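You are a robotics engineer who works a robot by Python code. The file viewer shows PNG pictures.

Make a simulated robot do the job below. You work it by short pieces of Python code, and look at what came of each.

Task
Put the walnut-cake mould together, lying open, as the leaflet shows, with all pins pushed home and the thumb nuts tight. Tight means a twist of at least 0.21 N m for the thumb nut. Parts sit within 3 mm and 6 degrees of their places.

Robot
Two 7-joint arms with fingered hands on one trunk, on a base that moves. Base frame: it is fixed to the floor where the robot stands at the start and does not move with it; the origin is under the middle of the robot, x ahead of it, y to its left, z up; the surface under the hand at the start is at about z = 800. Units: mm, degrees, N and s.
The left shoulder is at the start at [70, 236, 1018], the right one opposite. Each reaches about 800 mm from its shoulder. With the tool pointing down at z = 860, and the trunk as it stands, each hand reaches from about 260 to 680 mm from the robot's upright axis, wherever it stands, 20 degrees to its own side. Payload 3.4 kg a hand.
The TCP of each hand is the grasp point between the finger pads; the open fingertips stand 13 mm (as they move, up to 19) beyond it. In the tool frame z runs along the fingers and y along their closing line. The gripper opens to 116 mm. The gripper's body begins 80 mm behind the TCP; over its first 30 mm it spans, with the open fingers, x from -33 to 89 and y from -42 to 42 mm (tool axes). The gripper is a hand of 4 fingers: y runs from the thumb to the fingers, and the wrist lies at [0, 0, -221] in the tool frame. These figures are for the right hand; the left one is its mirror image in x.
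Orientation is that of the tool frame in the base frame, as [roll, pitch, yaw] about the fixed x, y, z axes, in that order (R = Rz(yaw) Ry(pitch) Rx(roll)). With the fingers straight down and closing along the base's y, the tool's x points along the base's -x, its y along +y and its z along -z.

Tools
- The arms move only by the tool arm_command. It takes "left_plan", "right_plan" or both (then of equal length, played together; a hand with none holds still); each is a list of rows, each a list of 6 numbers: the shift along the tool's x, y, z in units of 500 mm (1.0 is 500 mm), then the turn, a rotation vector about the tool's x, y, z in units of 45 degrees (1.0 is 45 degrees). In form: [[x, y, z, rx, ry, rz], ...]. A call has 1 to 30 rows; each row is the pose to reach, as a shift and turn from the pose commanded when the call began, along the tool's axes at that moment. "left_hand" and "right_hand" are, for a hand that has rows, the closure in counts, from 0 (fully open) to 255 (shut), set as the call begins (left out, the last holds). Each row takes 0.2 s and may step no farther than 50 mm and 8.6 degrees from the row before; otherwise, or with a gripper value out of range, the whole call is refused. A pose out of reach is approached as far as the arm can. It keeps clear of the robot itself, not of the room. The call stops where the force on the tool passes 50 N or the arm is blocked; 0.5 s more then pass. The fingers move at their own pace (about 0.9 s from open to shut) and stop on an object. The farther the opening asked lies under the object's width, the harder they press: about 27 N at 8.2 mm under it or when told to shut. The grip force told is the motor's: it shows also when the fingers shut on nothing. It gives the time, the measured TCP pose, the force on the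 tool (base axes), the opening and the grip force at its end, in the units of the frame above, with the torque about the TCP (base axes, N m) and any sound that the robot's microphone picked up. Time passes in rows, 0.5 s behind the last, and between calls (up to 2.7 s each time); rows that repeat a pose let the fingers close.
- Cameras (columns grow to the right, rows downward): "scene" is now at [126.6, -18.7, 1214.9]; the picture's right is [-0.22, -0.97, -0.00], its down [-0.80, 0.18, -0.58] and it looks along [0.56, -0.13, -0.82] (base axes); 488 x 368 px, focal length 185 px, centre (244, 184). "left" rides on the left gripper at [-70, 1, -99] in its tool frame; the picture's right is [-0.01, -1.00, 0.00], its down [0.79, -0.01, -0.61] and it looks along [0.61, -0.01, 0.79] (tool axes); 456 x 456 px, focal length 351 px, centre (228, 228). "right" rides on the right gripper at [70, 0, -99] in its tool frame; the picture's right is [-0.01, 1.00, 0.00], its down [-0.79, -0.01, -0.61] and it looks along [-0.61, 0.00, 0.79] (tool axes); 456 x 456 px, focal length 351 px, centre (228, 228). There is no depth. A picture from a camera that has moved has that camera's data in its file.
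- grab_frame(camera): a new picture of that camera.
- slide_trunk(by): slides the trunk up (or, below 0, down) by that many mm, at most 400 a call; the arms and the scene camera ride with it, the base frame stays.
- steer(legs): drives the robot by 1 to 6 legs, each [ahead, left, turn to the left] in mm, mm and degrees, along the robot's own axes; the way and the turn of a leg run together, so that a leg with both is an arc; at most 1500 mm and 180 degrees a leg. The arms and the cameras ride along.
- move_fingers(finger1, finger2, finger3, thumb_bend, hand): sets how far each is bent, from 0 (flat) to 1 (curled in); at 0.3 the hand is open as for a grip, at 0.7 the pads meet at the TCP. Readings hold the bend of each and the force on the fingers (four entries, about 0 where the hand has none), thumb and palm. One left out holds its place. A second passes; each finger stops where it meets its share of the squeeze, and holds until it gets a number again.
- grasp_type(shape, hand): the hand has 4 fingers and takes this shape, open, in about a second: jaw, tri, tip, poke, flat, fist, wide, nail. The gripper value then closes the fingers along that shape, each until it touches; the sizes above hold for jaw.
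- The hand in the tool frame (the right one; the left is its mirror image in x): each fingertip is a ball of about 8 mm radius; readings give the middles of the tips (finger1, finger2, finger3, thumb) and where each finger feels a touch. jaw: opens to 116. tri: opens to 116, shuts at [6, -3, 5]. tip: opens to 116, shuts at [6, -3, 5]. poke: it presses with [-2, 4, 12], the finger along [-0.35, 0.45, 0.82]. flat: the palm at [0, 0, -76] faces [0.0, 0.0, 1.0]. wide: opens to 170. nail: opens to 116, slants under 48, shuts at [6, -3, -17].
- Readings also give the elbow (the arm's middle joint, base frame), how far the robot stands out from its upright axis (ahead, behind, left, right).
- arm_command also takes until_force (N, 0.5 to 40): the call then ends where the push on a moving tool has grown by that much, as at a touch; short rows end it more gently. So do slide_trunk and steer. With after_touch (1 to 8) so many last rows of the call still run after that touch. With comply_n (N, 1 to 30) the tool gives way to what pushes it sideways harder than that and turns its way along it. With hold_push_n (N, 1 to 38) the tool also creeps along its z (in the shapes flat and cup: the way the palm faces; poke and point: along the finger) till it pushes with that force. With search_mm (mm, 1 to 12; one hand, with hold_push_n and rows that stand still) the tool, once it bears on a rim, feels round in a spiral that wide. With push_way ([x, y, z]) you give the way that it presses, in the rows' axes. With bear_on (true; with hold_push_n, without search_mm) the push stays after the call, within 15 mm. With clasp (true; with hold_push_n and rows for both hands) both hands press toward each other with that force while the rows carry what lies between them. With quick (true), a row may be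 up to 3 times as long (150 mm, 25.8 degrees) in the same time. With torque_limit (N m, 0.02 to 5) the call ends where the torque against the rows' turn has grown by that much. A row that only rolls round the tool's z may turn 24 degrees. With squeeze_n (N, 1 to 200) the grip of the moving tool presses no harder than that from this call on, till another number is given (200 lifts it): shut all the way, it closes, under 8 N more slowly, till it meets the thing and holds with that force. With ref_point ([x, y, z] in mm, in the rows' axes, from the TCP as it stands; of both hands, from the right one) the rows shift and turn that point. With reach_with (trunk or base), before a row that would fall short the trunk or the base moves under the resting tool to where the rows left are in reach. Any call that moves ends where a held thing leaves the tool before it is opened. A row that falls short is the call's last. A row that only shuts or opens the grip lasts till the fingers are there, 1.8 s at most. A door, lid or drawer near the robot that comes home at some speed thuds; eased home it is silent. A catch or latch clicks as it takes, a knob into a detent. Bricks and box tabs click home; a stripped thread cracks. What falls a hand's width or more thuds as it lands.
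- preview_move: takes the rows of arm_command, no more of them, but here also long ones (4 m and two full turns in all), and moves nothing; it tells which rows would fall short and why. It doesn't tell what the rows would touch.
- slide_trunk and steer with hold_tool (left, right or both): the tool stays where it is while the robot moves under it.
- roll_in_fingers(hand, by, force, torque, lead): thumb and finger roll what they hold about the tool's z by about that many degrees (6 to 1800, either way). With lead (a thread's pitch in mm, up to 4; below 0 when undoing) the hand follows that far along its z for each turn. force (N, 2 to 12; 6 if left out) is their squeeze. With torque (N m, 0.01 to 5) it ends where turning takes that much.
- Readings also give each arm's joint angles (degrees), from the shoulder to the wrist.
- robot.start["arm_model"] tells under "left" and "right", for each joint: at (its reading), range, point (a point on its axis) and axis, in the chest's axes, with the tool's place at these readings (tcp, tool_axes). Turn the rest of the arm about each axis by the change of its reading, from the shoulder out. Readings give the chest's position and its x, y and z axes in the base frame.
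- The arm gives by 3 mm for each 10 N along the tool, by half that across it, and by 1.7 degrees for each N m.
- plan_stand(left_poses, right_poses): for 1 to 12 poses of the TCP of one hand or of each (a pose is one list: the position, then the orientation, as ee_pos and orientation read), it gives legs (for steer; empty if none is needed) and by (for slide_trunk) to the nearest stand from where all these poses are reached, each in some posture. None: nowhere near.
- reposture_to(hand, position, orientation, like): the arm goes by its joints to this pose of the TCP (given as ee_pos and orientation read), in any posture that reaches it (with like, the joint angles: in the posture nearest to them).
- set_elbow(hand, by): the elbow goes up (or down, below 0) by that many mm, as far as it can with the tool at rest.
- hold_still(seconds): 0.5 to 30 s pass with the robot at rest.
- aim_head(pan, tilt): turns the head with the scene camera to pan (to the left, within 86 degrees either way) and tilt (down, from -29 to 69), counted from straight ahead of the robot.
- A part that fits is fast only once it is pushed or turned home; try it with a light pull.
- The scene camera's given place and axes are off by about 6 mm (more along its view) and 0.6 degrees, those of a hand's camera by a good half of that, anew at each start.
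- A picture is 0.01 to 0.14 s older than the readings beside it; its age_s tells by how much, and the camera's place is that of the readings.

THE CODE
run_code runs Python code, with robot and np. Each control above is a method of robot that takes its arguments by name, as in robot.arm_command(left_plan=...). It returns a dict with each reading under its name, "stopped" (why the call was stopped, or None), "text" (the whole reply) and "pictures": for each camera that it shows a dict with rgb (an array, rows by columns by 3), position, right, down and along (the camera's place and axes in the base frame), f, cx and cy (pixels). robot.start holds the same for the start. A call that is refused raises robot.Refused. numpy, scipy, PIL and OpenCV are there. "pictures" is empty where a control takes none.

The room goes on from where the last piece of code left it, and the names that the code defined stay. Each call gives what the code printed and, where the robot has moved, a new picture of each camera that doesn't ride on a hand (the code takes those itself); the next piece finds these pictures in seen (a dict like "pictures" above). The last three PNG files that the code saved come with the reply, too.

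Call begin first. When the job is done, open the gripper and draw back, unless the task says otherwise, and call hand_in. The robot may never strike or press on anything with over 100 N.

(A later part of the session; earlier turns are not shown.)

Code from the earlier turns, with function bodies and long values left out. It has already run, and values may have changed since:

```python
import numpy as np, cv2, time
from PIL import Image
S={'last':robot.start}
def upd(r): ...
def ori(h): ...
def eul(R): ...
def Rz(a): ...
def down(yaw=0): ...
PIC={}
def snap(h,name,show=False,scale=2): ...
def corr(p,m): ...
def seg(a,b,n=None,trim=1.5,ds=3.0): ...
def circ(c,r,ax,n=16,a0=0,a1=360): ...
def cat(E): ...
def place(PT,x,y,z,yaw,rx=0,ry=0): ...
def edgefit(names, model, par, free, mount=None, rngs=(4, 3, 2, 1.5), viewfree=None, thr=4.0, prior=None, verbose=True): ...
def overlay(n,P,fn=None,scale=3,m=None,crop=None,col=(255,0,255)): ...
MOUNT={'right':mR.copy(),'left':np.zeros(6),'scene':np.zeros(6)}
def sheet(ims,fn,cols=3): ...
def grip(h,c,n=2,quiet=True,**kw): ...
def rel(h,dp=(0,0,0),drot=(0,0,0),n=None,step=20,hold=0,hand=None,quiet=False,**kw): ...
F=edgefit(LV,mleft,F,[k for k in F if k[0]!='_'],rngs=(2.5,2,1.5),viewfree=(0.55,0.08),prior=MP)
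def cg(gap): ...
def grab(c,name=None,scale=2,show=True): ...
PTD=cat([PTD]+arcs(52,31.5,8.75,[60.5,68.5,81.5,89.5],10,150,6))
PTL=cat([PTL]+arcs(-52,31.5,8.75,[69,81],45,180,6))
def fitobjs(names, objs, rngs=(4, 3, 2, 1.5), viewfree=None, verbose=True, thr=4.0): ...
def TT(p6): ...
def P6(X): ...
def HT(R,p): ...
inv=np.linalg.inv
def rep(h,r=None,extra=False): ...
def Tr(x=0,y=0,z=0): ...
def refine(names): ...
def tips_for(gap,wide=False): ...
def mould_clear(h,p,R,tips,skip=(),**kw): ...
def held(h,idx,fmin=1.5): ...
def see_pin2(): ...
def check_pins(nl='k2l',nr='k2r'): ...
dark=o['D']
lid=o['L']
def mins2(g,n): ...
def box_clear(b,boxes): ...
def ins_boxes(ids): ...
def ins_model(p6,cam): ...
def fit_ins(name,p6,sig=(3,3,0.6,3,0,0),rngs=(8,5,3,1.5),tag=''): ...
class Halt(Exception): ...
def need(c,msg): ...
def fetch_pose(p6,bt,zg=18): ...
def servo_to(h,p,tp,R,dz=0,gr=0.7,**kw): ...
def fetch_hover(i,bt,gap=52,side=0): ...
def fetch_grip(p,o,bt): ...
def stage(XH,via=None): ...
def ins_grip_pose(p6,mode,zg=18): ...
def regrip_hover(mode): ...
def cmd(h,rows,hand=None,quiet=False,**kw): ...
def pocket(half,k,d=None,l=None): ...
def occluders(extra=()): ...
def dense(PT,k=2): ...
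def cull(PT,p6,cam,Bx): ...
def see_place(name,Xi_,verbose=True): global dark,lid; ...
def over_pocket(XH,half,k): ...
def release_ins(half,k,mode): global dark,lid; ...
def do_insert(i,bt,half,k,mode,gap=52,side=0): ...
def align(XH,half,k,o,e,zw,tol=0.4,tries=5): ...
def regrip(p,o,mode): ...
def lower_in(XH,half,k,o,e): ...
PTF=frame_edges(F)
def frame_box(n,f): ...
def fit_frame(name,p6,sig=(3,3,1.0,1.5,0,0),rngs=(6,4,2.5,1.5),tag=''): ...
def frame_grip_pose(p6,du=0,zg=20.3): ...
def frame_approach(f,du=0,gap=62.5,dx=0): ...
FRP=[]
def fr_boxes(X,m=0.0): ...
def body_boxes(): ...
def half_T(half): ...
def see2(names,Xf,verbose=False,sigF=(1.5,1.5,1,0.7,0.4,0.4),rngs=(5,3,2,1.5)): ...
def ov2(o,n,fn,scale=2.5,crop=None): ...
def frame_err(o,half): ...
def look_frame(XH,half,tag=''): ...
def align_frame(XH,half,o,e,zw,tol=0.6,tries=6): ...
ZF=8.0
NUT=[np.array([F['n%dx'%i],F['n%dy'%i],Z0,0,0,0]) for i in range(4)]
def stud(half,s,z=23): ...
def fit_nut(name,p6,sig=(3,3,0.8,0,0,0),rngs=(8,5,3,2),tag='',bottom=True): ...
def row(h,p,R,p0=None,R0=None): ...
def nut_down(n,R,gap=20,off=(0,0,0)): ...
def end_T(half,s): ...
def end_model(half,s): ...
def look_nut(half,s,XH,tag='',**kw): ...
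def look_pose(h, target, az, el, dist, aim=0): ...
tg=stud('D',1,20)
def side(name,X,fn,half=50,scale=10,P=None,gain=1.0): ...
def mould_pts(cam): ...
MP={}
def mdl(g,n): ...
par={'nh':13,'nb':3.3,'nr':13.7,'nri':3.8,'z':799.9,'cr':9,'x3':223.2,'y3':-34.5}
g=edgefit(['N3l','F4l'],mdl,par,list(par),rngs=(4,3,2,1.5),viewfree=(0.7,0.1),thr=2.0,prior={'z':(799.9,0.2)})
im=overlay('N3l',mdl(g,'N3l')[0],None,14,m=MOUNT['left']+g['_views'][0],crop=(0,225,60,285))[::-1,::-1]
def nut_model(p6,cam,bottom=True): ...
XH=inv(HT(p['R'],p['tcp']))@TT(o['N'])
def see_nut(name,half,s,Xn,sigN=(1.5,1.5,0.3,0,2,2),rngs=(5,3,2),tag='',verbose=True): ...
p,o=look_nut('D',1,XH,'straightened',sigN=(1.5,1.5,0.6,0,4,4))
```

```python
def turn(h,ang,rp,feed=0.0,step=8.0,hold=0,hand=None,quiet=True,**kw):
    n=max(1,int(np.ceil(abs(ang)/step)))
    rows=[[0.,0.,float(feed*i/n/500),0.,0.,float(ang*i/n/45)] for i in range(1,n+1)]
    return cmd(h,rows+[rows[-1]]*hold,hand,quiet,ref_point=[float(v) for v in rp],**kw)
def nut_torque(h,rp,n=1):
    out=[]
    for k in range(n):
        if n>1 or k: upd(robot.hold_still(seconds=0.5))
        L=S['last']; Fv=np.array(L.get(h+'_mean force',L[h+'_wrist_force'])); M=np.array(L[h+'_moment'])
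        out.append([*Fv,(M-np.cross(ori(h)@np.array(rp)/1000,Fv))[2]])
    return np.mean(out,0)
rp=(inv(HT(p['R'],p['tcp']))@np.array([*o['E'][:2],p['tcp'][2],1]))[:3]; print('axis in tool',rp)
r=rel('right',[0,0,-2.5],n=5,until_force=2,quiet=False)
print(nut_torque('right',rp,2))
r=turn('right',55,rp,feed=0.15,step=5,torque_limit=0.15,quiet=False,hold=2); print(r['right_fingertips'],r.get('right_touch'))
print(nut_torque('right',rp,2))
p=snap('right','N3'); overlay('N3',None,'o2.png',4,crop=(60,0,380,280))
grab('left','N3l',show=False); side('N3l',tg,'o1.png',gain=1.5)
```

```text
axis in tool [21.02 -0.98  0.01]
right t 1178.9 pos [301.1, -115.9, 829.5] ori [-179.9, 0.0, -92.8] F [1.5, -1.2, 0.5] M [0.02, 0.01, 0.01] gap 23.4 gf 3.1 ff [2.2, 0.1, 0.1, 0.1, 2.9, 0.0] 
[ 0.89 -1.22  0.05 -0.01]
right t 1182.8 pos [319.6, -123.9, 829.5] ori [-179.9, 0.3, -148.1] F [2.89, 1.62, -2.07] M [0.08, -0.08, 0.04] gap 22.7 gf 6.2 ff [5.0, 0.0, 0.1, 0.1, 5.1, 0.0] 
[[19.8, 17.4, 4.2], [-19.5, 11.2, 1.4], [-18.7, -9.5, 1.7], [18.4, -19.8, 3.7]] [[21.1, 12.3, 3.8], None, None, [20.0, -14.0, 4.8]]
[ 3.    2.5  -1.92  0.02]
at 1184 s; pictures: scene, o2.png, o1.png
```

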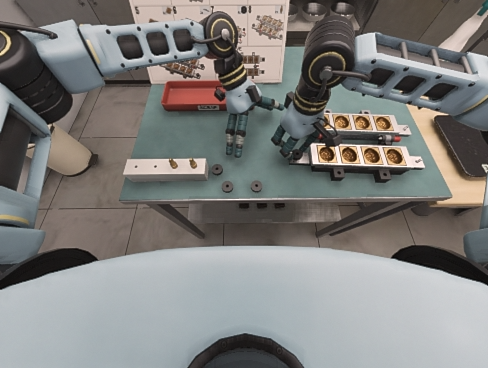

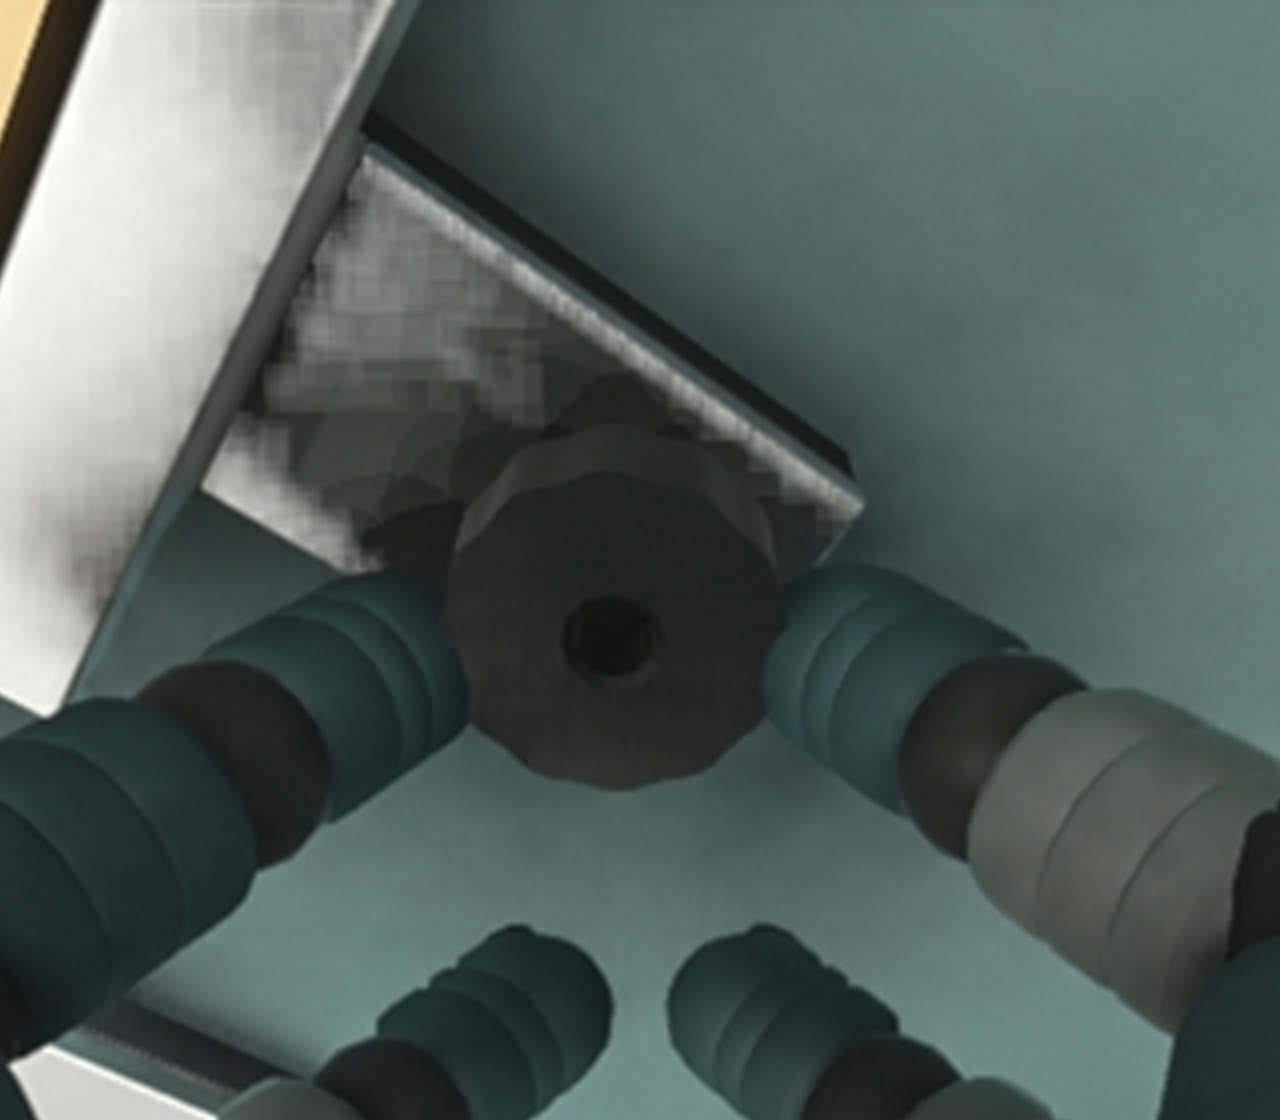

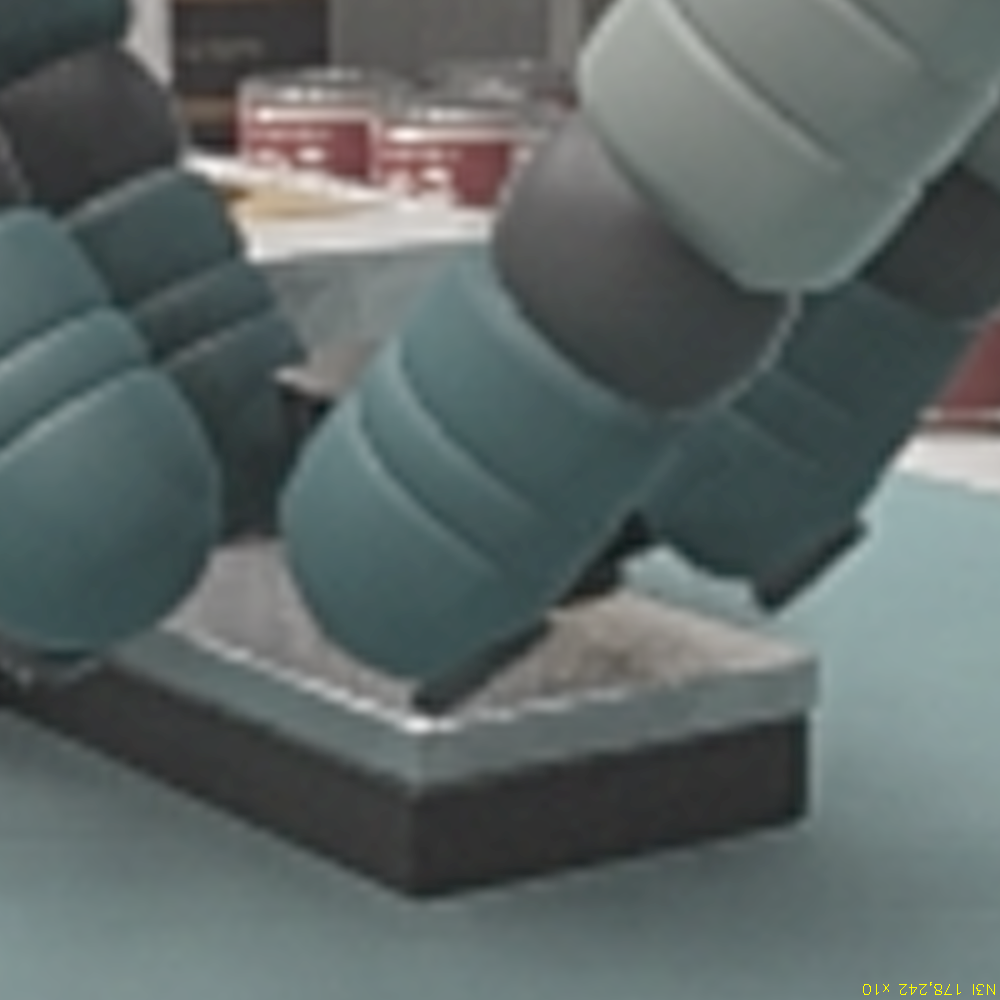

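```python
grip('right',cg(34),3)
turn('right',-55,rp,step=8)
p,o=look_nut('D',1,TT(np.zeros(6))@XH,'free',sigN=(1.5,1.5,2.0,0,1,1)); rep('right'); overlay('N3',o['_P'],'o2.png',4,crop=(60,0,380,280))
print((inv(HT(p['R'],p['tcp']))@TT(o['N']))[:3,3])
grab('left','N3l',show=False); side('N3l',tg,'o1.png',gain=1.5)
```

```text
nut free vs stud [-0.19 -0.21 15.27] head [-0.19 -0.26] tilt [ 0.34 -0.02] E shift [0.6 0.  0.1 0.1] n 112 med 0.29
right t 1189.1 pos [300.5, -115.0, 830.0] ori [-179.9, -0.2, -93.3] F [0.32, -0.16, 0.2] M [0.01, -0.03, 0.03] gap 33.2 gf 0.1 ff [0.0, 0.0, 0.0, 0.0, 0.0, 0.0] 
[20.9  -2.11 14.28]
at 1189 s; pictures: scene, o2.png, o1.png
```

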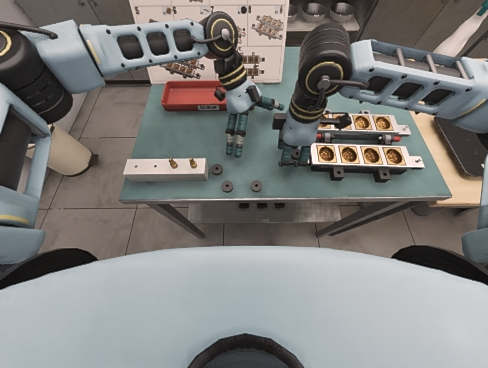

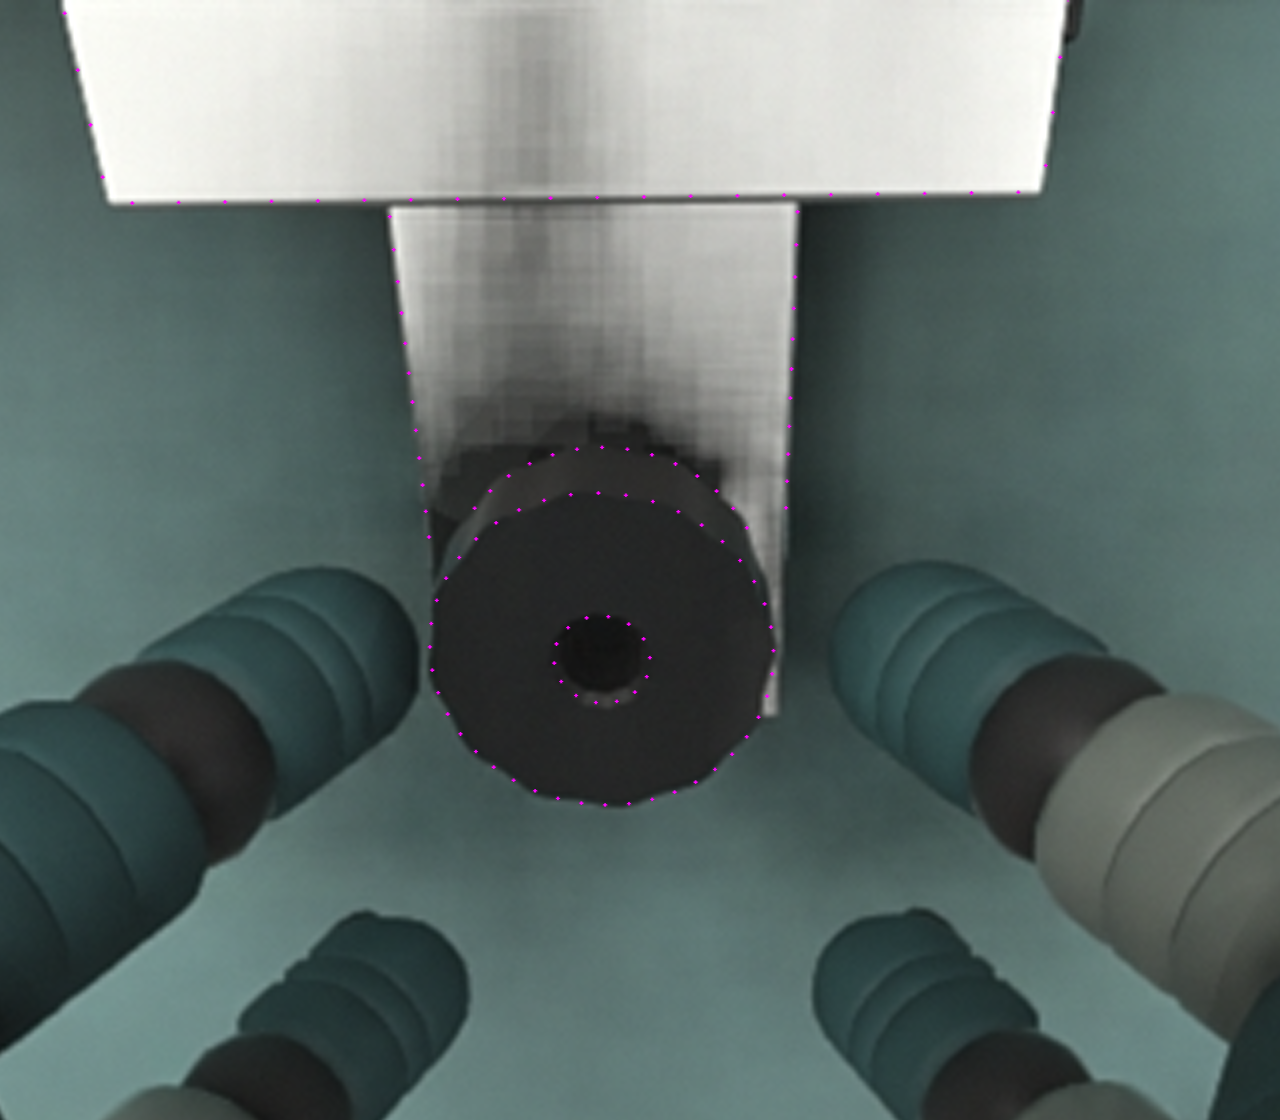

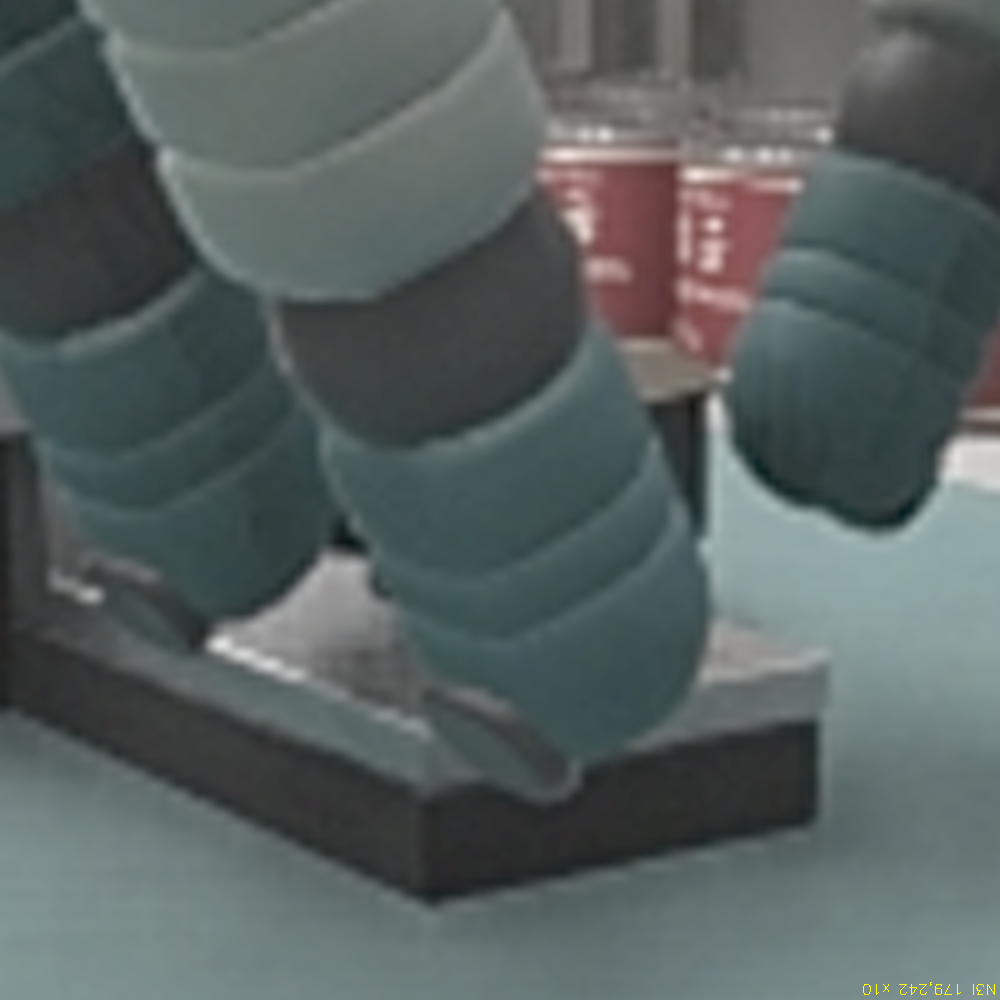

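```python
def stroke_clear(half,s,zn,th,gap,zt=15.5):
    R=down(dark[3]+(90 if s>0 else 270)-th); tp=stud(half,s,zn)-R@[19.3,0,zt]
    return mould_clear('right',tp,R,tips_for(gap),skip=('dark stud','lid stud'),frames=True)
for th in (45,55,60,65,70):
    print(th,stroke_clear('D',1,10.1,th,33),stroke_clear('D',1,10.1,-th,33),stroke_clear('D',1,13,th,33))
RP=np.array([19.3,-0.6,0])
def centre_on_nut(half,s,zn,zt=15.0,tag=''):
    p=snap('right','N3'); o=see_nut('N3',half,s,HT(np.eye(3),stud(half,s,zn)),sigN=(1.5,1.5,1.5,0,0.7,0.7),verbose=False)
    nt=(inv(HT(p['R'],p['tcp']))@TT(o['N']))[:3,3]; e=nt-[RP[0],RP[1],zt]
    print('  ',tag,'nut z %.2f'%o['d'][2],'off',o['d'][:2].round(1),'tilt',o['N'][4:].round(1),'in tool',nt.round(1),'E',(o['E']-P6(end_T(half,s)))[:4].round(1),'n',o['_n'],'med %.2f'%o['_med'])
    need(o['_n']>60 and o['_med']<0.45 and np.abs(e).max()<4,'nut not where expected')
    return p,o,e
def stroke(half,s,zn,A=55,sq=6,lim=0.12,pitch=1.0,tag=''):
    # starts open at -A, ends open at -A
    p,o,e=centre_on_nut(half,s,zn,tag=tag)
    sh=e*np.array([0.7,0.7,0.5]); sh[np.abs(e)<0.35]=0
    if np.abs(sh).max()>0: rel('right',p['R']@sh,n=1,quiet=True,hand=cg(14),squeeze_n=sq,hold=3)
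    else: grip('right',cg(14),4,squeeze_n=sq)
    need(held('right',(0,4),1.0),'no pinch'); F0=S['last']['right_mean force']; y0=eul(ori('right'))[2]
    r=turn('right',2*A,RP,feed=2*A/360*pitch,step=8,torque_limit=lim)
    got=(y0-eul(ori('right'))[2]+20)%360-20; tq=nut_torque('right',RP)
    print('      F0',F0,'turned %.0f'%got,'end F,T',tq.round(2),'ff',[r['right_finger forces'][i] for i in (0,4)],'STOP' if r['stopped'] else '')
    if r['stopped']: print(r['stopped']); return o,got,True
    grip('right',cg(33),2); turn('right',-2*A,RP,step=8.5)
    return o,got,False
p,o,e=centre_on_nut('D',1,15.3); rel('right',p['R']@(e*0.8),quiet=True)
turn('right',-55,RP,step=8)
zn=15.3
for k in range(3):
    o,got,st=stroke('D',1,zn,tag=str(k)); zn=0.5*zn+0.5*o['d'][2]-got/360
    if st: break
overlay('N3',o['_P'],'o2.png',4,crop=(60,0,380,280))
```

```text
45 {'dark ears': 6.7, 'dark frame': 3.0, 'pinhead': 6.5} {'dark ears': 6.7, 'dark frame': 3.0} {'dark ears': 9.6, 'dark frame': 5.1, 'pinhead': 8.9}
55 {'dark ears': 6.6, 'dark frame': 0.3, 'pinhead': 9.2} {'dark ears': 6.6, 'dark frame': 0.3} {'dark ears': 9.5, 'dark frame': 1.9}
60 {'dark ears': 6.6, 'dark frame': -0.7} {'dark ears': 6.6, 'dark frame': -0.7} {'dark ears': 9.5, 'dark frame': 0.5}
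65 {'dark': 9.1, 'dark ears': 6.6, 'dark frame': -1.9, 'pinhead': 7.9} {'dark': 9.1, 'dark ears': 6.6, 'dark frame': -1.9} {'dark ears': 9.5, 'dark frame': -0.6}
70 {'dark': 8.2, 'dark ears': 6.6, 'dark frame': -2.9, 'pinhead': 5.0} {'dark': 8.2, 'dark ears': 6.6, 'dark frame': -2.9} {'dark': 9.6, 'dark ears': 9.5, 'dark frame': -1.5, 'pinhead': 7.4}
    nut z 15.82 off [-0.1 -0.7] tilt [-0.3  0.3] in tool [21.3 -2.2 13.7] E [0.6 0.  0.1 0.2] n 115 med 0.28
   0 nut z 15.96 off [ 0.5 -0.5] tilt [-0.6  0.1] in tool [19.9 -1.1 14.3] E [ 0.5  0.5 -0.9 -0.2] n 118 med 0.30
      F0 [-0.12, 0.25, 0.04] turned 110 end F,T [-2.6  -2.9   0.    0.01] ff [7.3, 7.7] 
   1 nut z 15.16 off [ 0.3 -0.2] tilt [0.1 0.2] in tool [19.   0.1 16.1] E [ 0.4  0.8  0.1 -0.1] n 122 med 0.34
      F0 [0.37, 0.34, 0.15] turned 110 end F,T [ 0.3  -0.5  -0.6  -0.02] ff [5.4, 5.5] 
   2 nut z 15.33 off [ 0.4 -0.5] tilt [-0.6  0.5] in tool [19.  -0.3 14.2] E [ 0.2  0.2 -0.3 -0.1] n 118 med 0.31
      F0 [0.56, 1.39, 0.0] turned 110 end F,T [-0.7   0.4  -0.3   0.01] ff [3.1, 2.5]
at 1221 s; pictures: scene, o2.png
```

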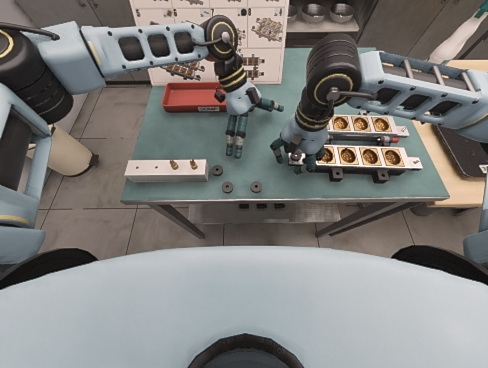

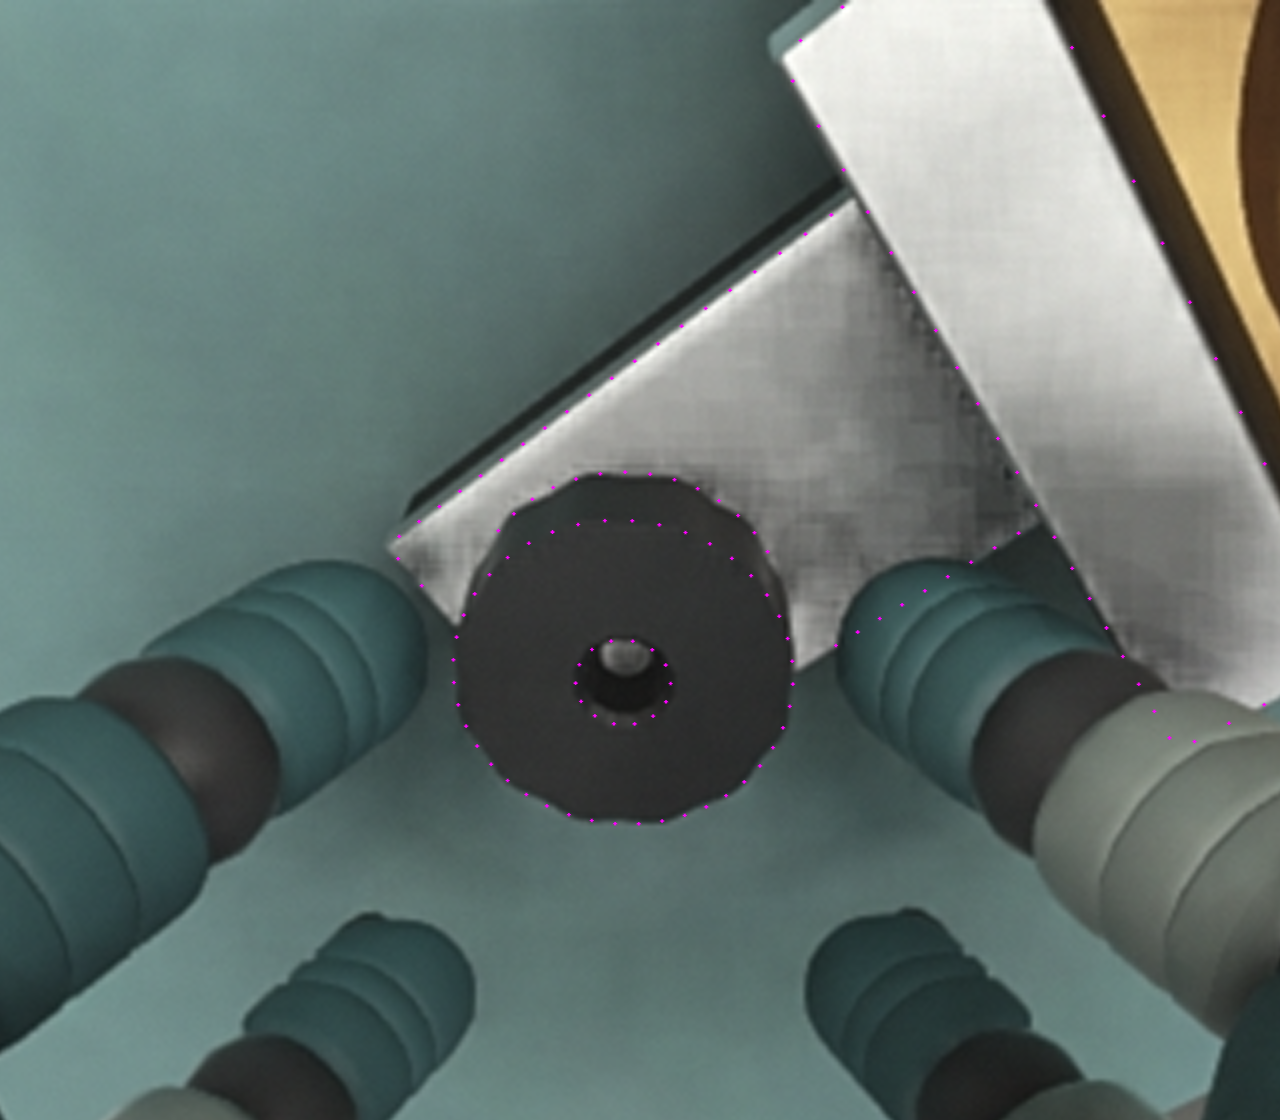

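```python
ims=[]
def side_im(X,half=32,scale=8,gain=1.6):
    grab('left','N3l',show=False); p=PIC['N3l']; 
    im=cv2.resize(p['rgb'][257:321,195:259],None,fx=scale,fy=scale,interpolation=cv2.INTER_CUBIC)[::-1,::-1].astype(float); return (255*(im/255)**(1/gain)).astype(np.uint8)
ims.append(side_im(tg))
for k in range(3,8):
    o,got,st=stroke('D',1,zn,A=52,tag=str(k)); zn=0.5*zn+0.5*o['d'][2]-got/360
    ims.append(side_im(tg))
    if st: break
sheet(ims,'o1.png',3); overlay('N3',o['_P'],'o2.png',4,crop=(60,0,380,280))
```

```text
3 nut z 14.99 off [ 0.4 -0.4] tilt [-0.2  0.2] in tool [18.7 -0.6 14.9] E [ 0.3  0.3 -0.  -0.1] n 119 med 0.34
      F0 [1.91, 0.89, -0.05] turned 104 end F,T [ 0.3  -3.2   2.1   0.03] ff [5.3, 7.6] 
   4 nut z 14.77 off [ 0.4 -0.4] tilt [-0.5  0.2] in tool [19.5 -1.2 15.5] E [ 0.6  0.7  0.1 -0.1] n 119 med 0.31
      F0 [1.0, 0.79, 0.28] turned 104 end F,T [ 2.   -1.5   0.1   0.03] ff [5.5, 7.5] 
   5 nut z 14.38 off [ 0.4 -0.4] tilt [-0.1 -0. ] in tool [20.1 -0.2 14.5] E [ 0.6  0.4 -0.7 -0. ] n 118 med 0.32
      F0 [0.35, 1.43, -0.38] turned 104 end F,T [ 0.4  -1.9   0.4   0.03] ff [5.3, 6.6] 
   6 nut z 14.24 off [ 0.4 -0.4] tilt [0.2 0.2] in tool [18.9 -0.7 15.3] E [ 0.4  0.3 -0.3  0. ] n 118 med 0.31
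      F0 [0.47, 0.76, 0.11] turned 104 end F,T [-0.9  -0.5   0.6   0.02] ff [5.4, 6.4] 
   7 nut z 13.79 off [ 0.3 -0.3] tilt [0.2 0.4] in tool [18.7 -0.2 15. ] E [-0.4  0.7  0.  -0.1] n 115 med 0.38
      F0 [1.3, 0.79, 0.39] turned 104 end F,T [ 3.2  -1.2   0.    0.01] ff [4.0, 6.1]
at 1269 s; pictures: scene, o1.png, o2.png
```

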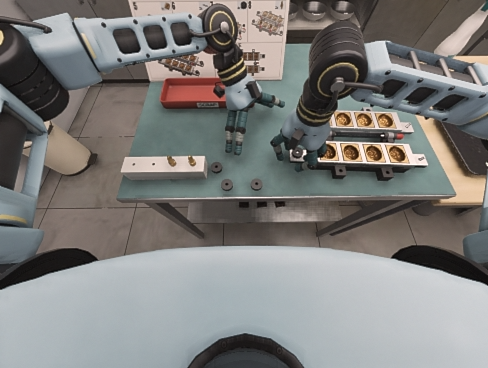

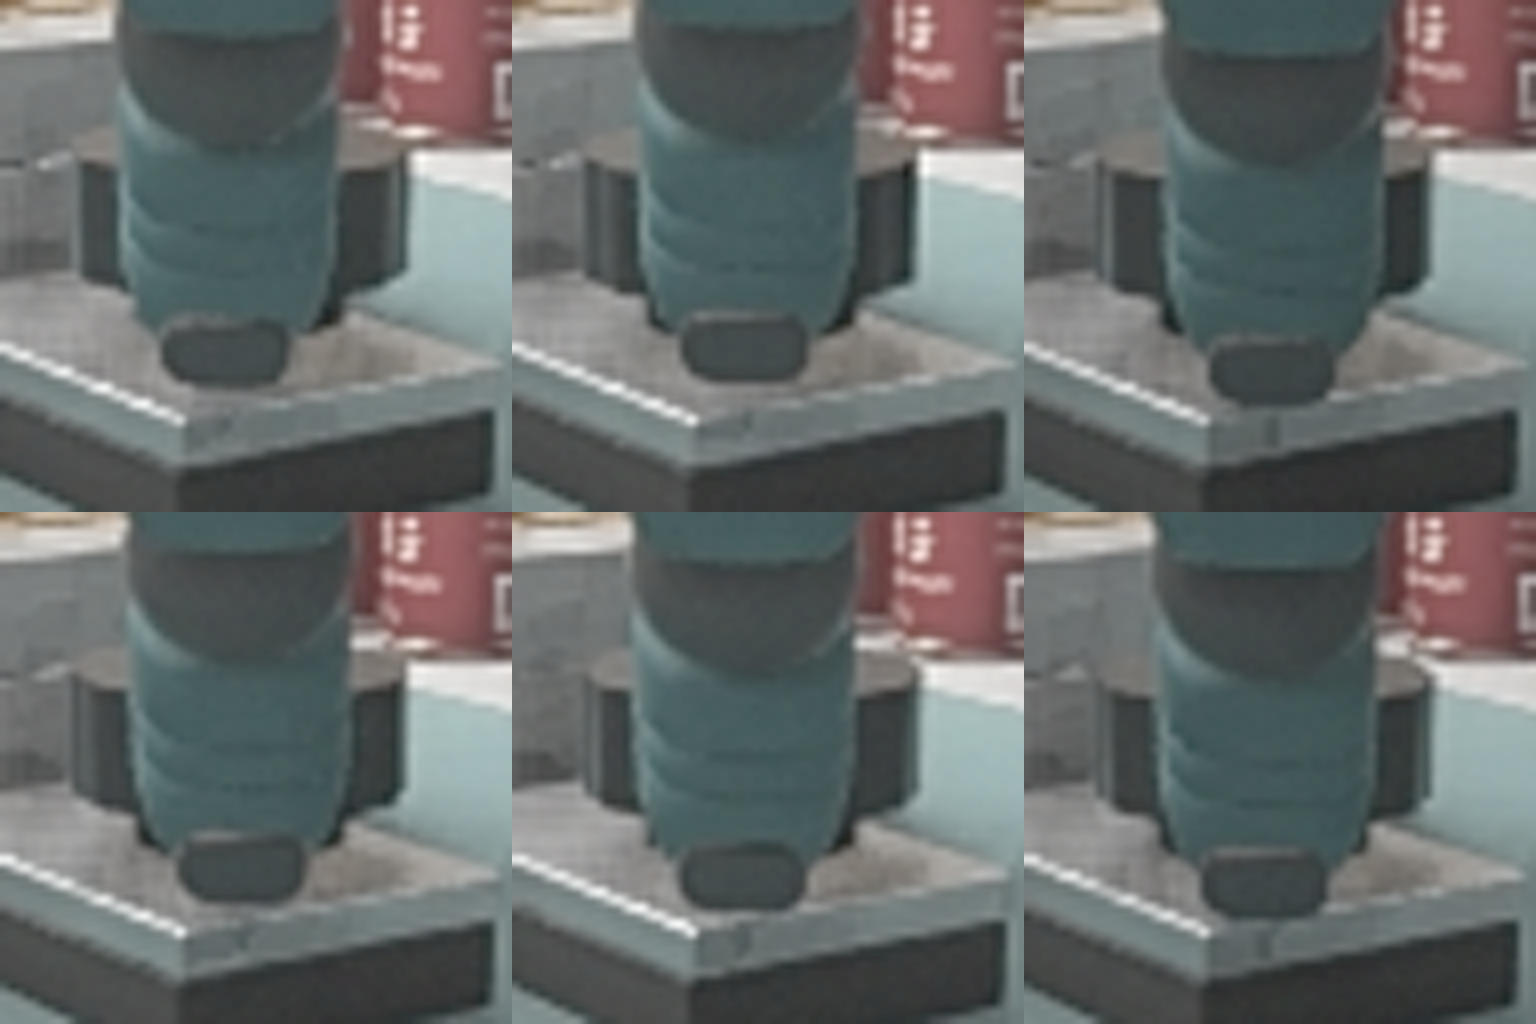

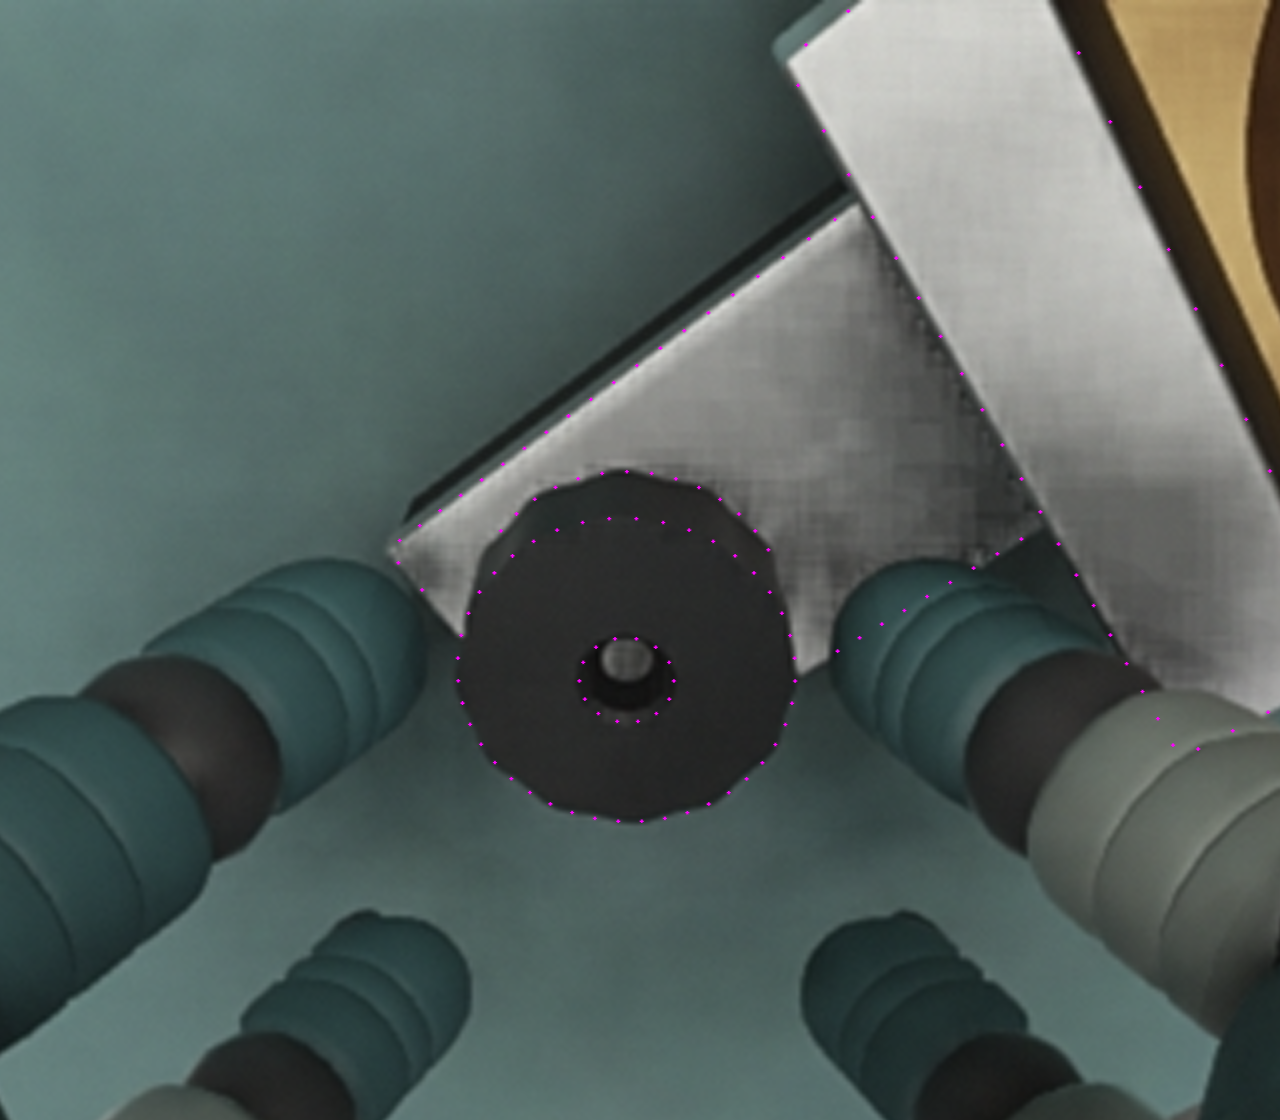

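```python
turn('right',5,RP)
for k in range(8,24):
    o,got,st=stroke('D',1,zn,A=50,sq=9,lim=0.11,tag=str(k)); zn=0.5*zn+0.5*o['d'][2]-got/360
    if st or zn<10.3: break
rep('right'); print(nut_torque('right',RP,3))
Image.fromarray(side_im(tg,scale=14)).save('o1.png'); snap('right','N3'); overlay('N3',None,'o2.png',4,crop=(60,0,380,280))
```

```text
8 nut z 13.27 off [ 0.2 -0.2] tilt [0.5 0.4] in tool [19.6 -0.1 15.6] E [ 0.2  0.2 -0.7  0. ] n 124 med 0.35
      F0 [0.1, 0.31, 0.12] turned 100 end F,T [ 2.2  -2.   -1.4   0.02] ff [3.4, 5.2] 
   9 nut z 13.15 off [ 0.3 -0.3] tilt [ 0.4 -0. ] in tool [19.9 -1.2 14.4] E [ 0.5  0.3 -0.4 -0.1] n 120 med 0.36
      F0 [-0.33, 0.25, 0.08] turned 100 end F,T [-1.8   0.6  -1.2   0.04] ff [8.7, 7.3] 
   10 nut z 12.79 off [ 0.2 -0.1] tilt [1.3 0.2] in tool [19.6 -0.9 15.4] E [-0.4 -0.2  0.2 -0.1] n 126 med 0.36
      F0 [-0.27, 2.06, -0.01] turned 100 end F,T [ 0.2  -0.7   0.1   0.03] ff [4.3, 3.9] 
   11 nut z 12.89 off [ 0.3 -0.2] tilt [0.7 0.4] in tool [19.6 -0.3 14.6] E [ 0.8  0.3 -0.2 -0.1] n 121 med 0.35
      F0 [-0.18, 0.01, 0.37] turned 100 end F,T [ 0.9  -0.5   0.9   0.04] ff [3.6, 4.5] 
   12 nut z 12.47 off [ 0.3 -0.2] tilt [0.5 0.6] in tool [18.5 -1.1 15.2] E [ 0.2  0.   0.5 -0.1] n 120 med 0.37
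      F0 [0.14, -0.28, 0.16] turned 100 end F,T [-1.1  -2.6   0.5   0.04] ff [8.1, 9.9] 
   13 nut z 12.30 off [ 0.3 -0.3] tilt [0.8 0.1] in tool [19.4 -0.2 15. ] E [ 0.8 -0.  -0.6 -0.1] n 122 med 0.32
      F0 [1.17, 1.33, -0.13] turned 100 end F,T [ 1.9 -1.7 -0.6  0. ] ff [8.1, 10.9] 
   14 nut z 11.90 off [ 0.2 -0.2] tilt [0.9 0.2] in tool [19.8 -0.3 14.8] E [ 1.3  0.5 -0.4 -0.1] n 120 med 0.35
      F0 [-0.02, 1.24, -0.18] turned 100 end F,T [ 1.3   0.8  -0.1   0.05] ff [5.0, 5.7] 
   15 nut z 11.74 off [ 0.2 -0.2] tilt [0.5 1.1] in tool [19.4 -0.4 14.6] E [ 0.6  0.4  0.3 -0.2] n 122 med 0.30
right t 1339.8 pos [297.6, -117.9, 827.1] ori [-179.8, 0.2, -77.0] F [1.5, 1.1, 0.3] M [0.07, 0.0, 0.08] gap 17.0 gf 9.4 ff [8.7, 0.0, 0.1, 0.0, 9.1, 0.1] STOP: stopped in row 6 (right hand): the torque grew by the amount asked; the commanded pose is now the measured one
      F0 [2.14, 1.25, -0.05] turned 34 end F,T [1.5  1.1  0.3  0.05] ff [8.7, 9.1] STOP
stopped in row 6 (right hand): the torque grew by the amount asked; the commanded pose is now the measured one
right t 1339.8 pos [297.6, -117.9, 827.1] ori [-179.8, 0.2, -77.0] F [1.5, 1.1, 0.3] M [0.07, 0.0, 0.08] gap 17.0 gf 9.4 ff [8.7, 0.0, 0.1, 0.0, 9.1, 0.1] STOP: stopped in row 6 (right hand): the torque grew by the amount asked; the commanded pose is now the measured one
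[ 0.24  1.06 -0.14  0.07]
at 1342 s; pictures: scene, o1.png, o2.png
```

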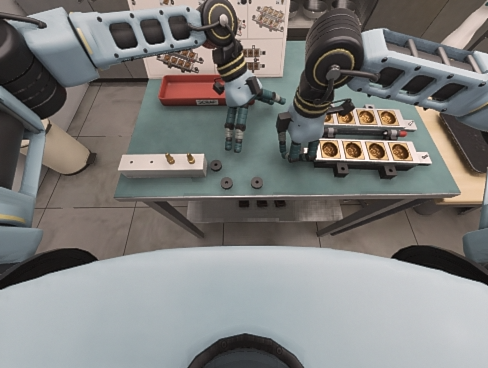

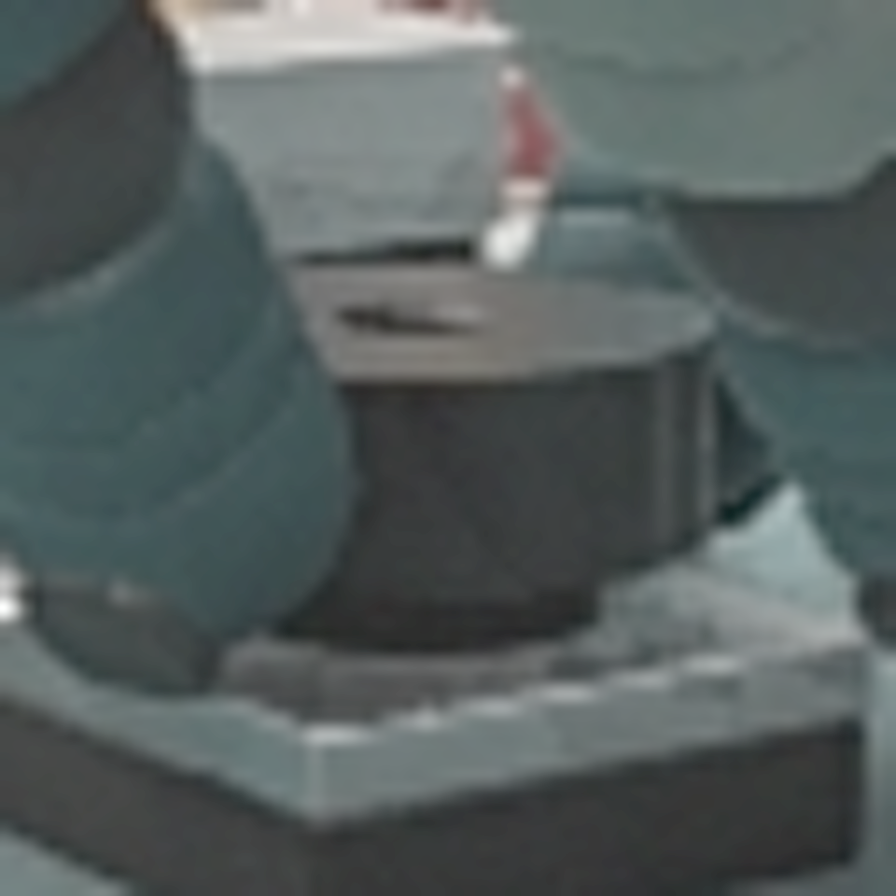

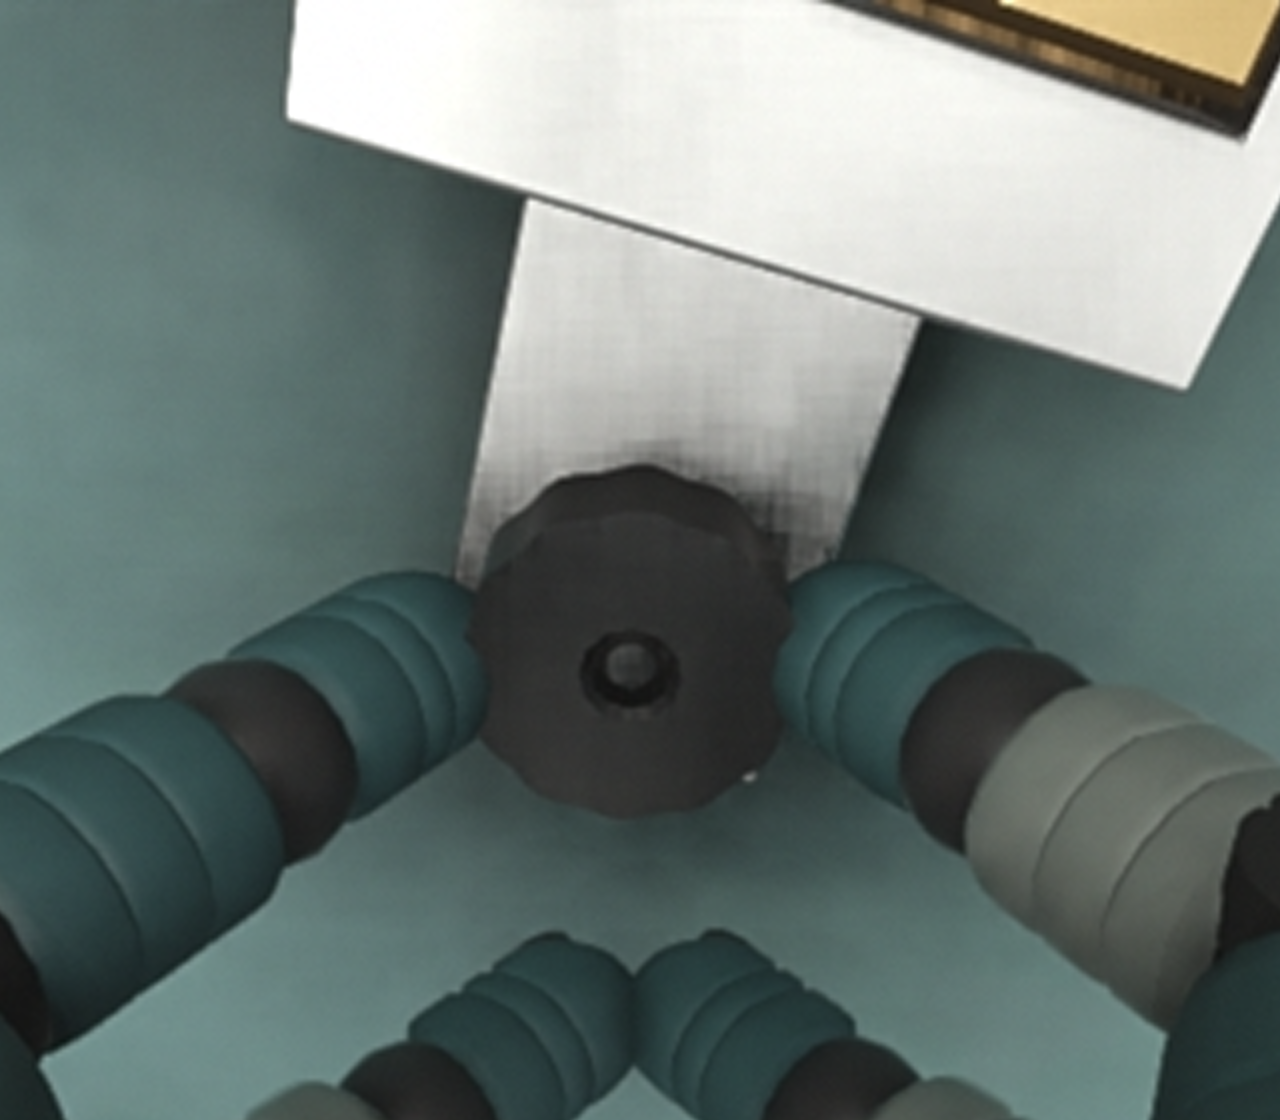

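```python
r=grip('right',cg(6),4,quiet=False,squeeze_n=15); print(r['right_fingertips'],r.get('right_touch'))
print('start',nut_torque('right',RP,3))
y0=eul(ori('right'))[2]
for k in range(8):
    r=turn('right',4,RP,step=2,torque_limit=0.2); tq=nut_torque('right',RP,3); L=S['last']
    print(k,'yaw %.1f'%(y0-eul(ori('right'))[2]),'F,T',tq.round(2),'gap',L['right_finger_gap'],'ff',[L['right_finger forces'][i] for i in (0,4)],L.get('right_touch'),r['stopped'])
    if tq[3]>0.2 or r['stopped']: break
snap('right','N3'); overlay('N3',None,'o2.png',4,crop=(60,0,380,280))
```

```text
right t 1342.8 pos [297.7, -117.7, 826.9] ori [-179.8, 0.2, -77.0] F [0.48, 1.54, -0.12] M [0.02, 0.04, 0.12] gap 16.9 gf 14.9 ff [14.8, 0.1, 0.0, 0.0, 15.9, 0.0] 
[[18.8, 17.5, 4.8], [-19.4, 4.0, 1.9], [-18.8, -5.5, 0.5], [18.7, -17.3, 5.1]] [[17.5, 12.3, 5.5], None, None, [18.0, -11.1, 5.8]]
start [ 0.74  1.61 -0.03  0.08]
0 yaw 4.1 F,T [ 2.19  1.44 -0.15  0.16] gap 16.9 ff [14.4, 16.7] [[16.8, 12.9, 5.2], None, None, [18.4, -12.7, 4.5]] None
1 yaw 8.1 F,T [1.49 0.49 0.06 0.15] gap 16.8 ff [14.9, 16.3] [[18.6, 12.5, 5.0], None, None, [18.4, -13.0, 5.3]] None
2 yaw 12.1 F,T [0.41 0.7  0.03 0.19] gap 16.9 ff [16.0, 16.4] [[18.2, 13.0, 5.2], None, None, [19.3, -12.8, 4.8]] None
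3 yaw 15.9 F,T [ 0.38 -1.34 -0.07  0.16] gap 16.9 ff [15.5, 15.6] [[18.4, 12.7, 5.0], None, None, [17.8, -13.2, 4.6]] None
4 yaw 20.0 F,T [-0.08 -0.33  0.15  0.19] gap 16.8 ff [16.2, 16.0] [[18.0, 12.5, 6.0], None, None, [17.8, -13.7, 5.3]] None
5 yaw 23.9 F,T [-0.45 -1.39  0.15  0.22] gap 16.5 ff [16.3, 16.1] [[18.4, 13.3, 4.1], None, None, [18.9, -13.1, 4.5]] None
at 1359 s; pictures: scene, o2.png
```

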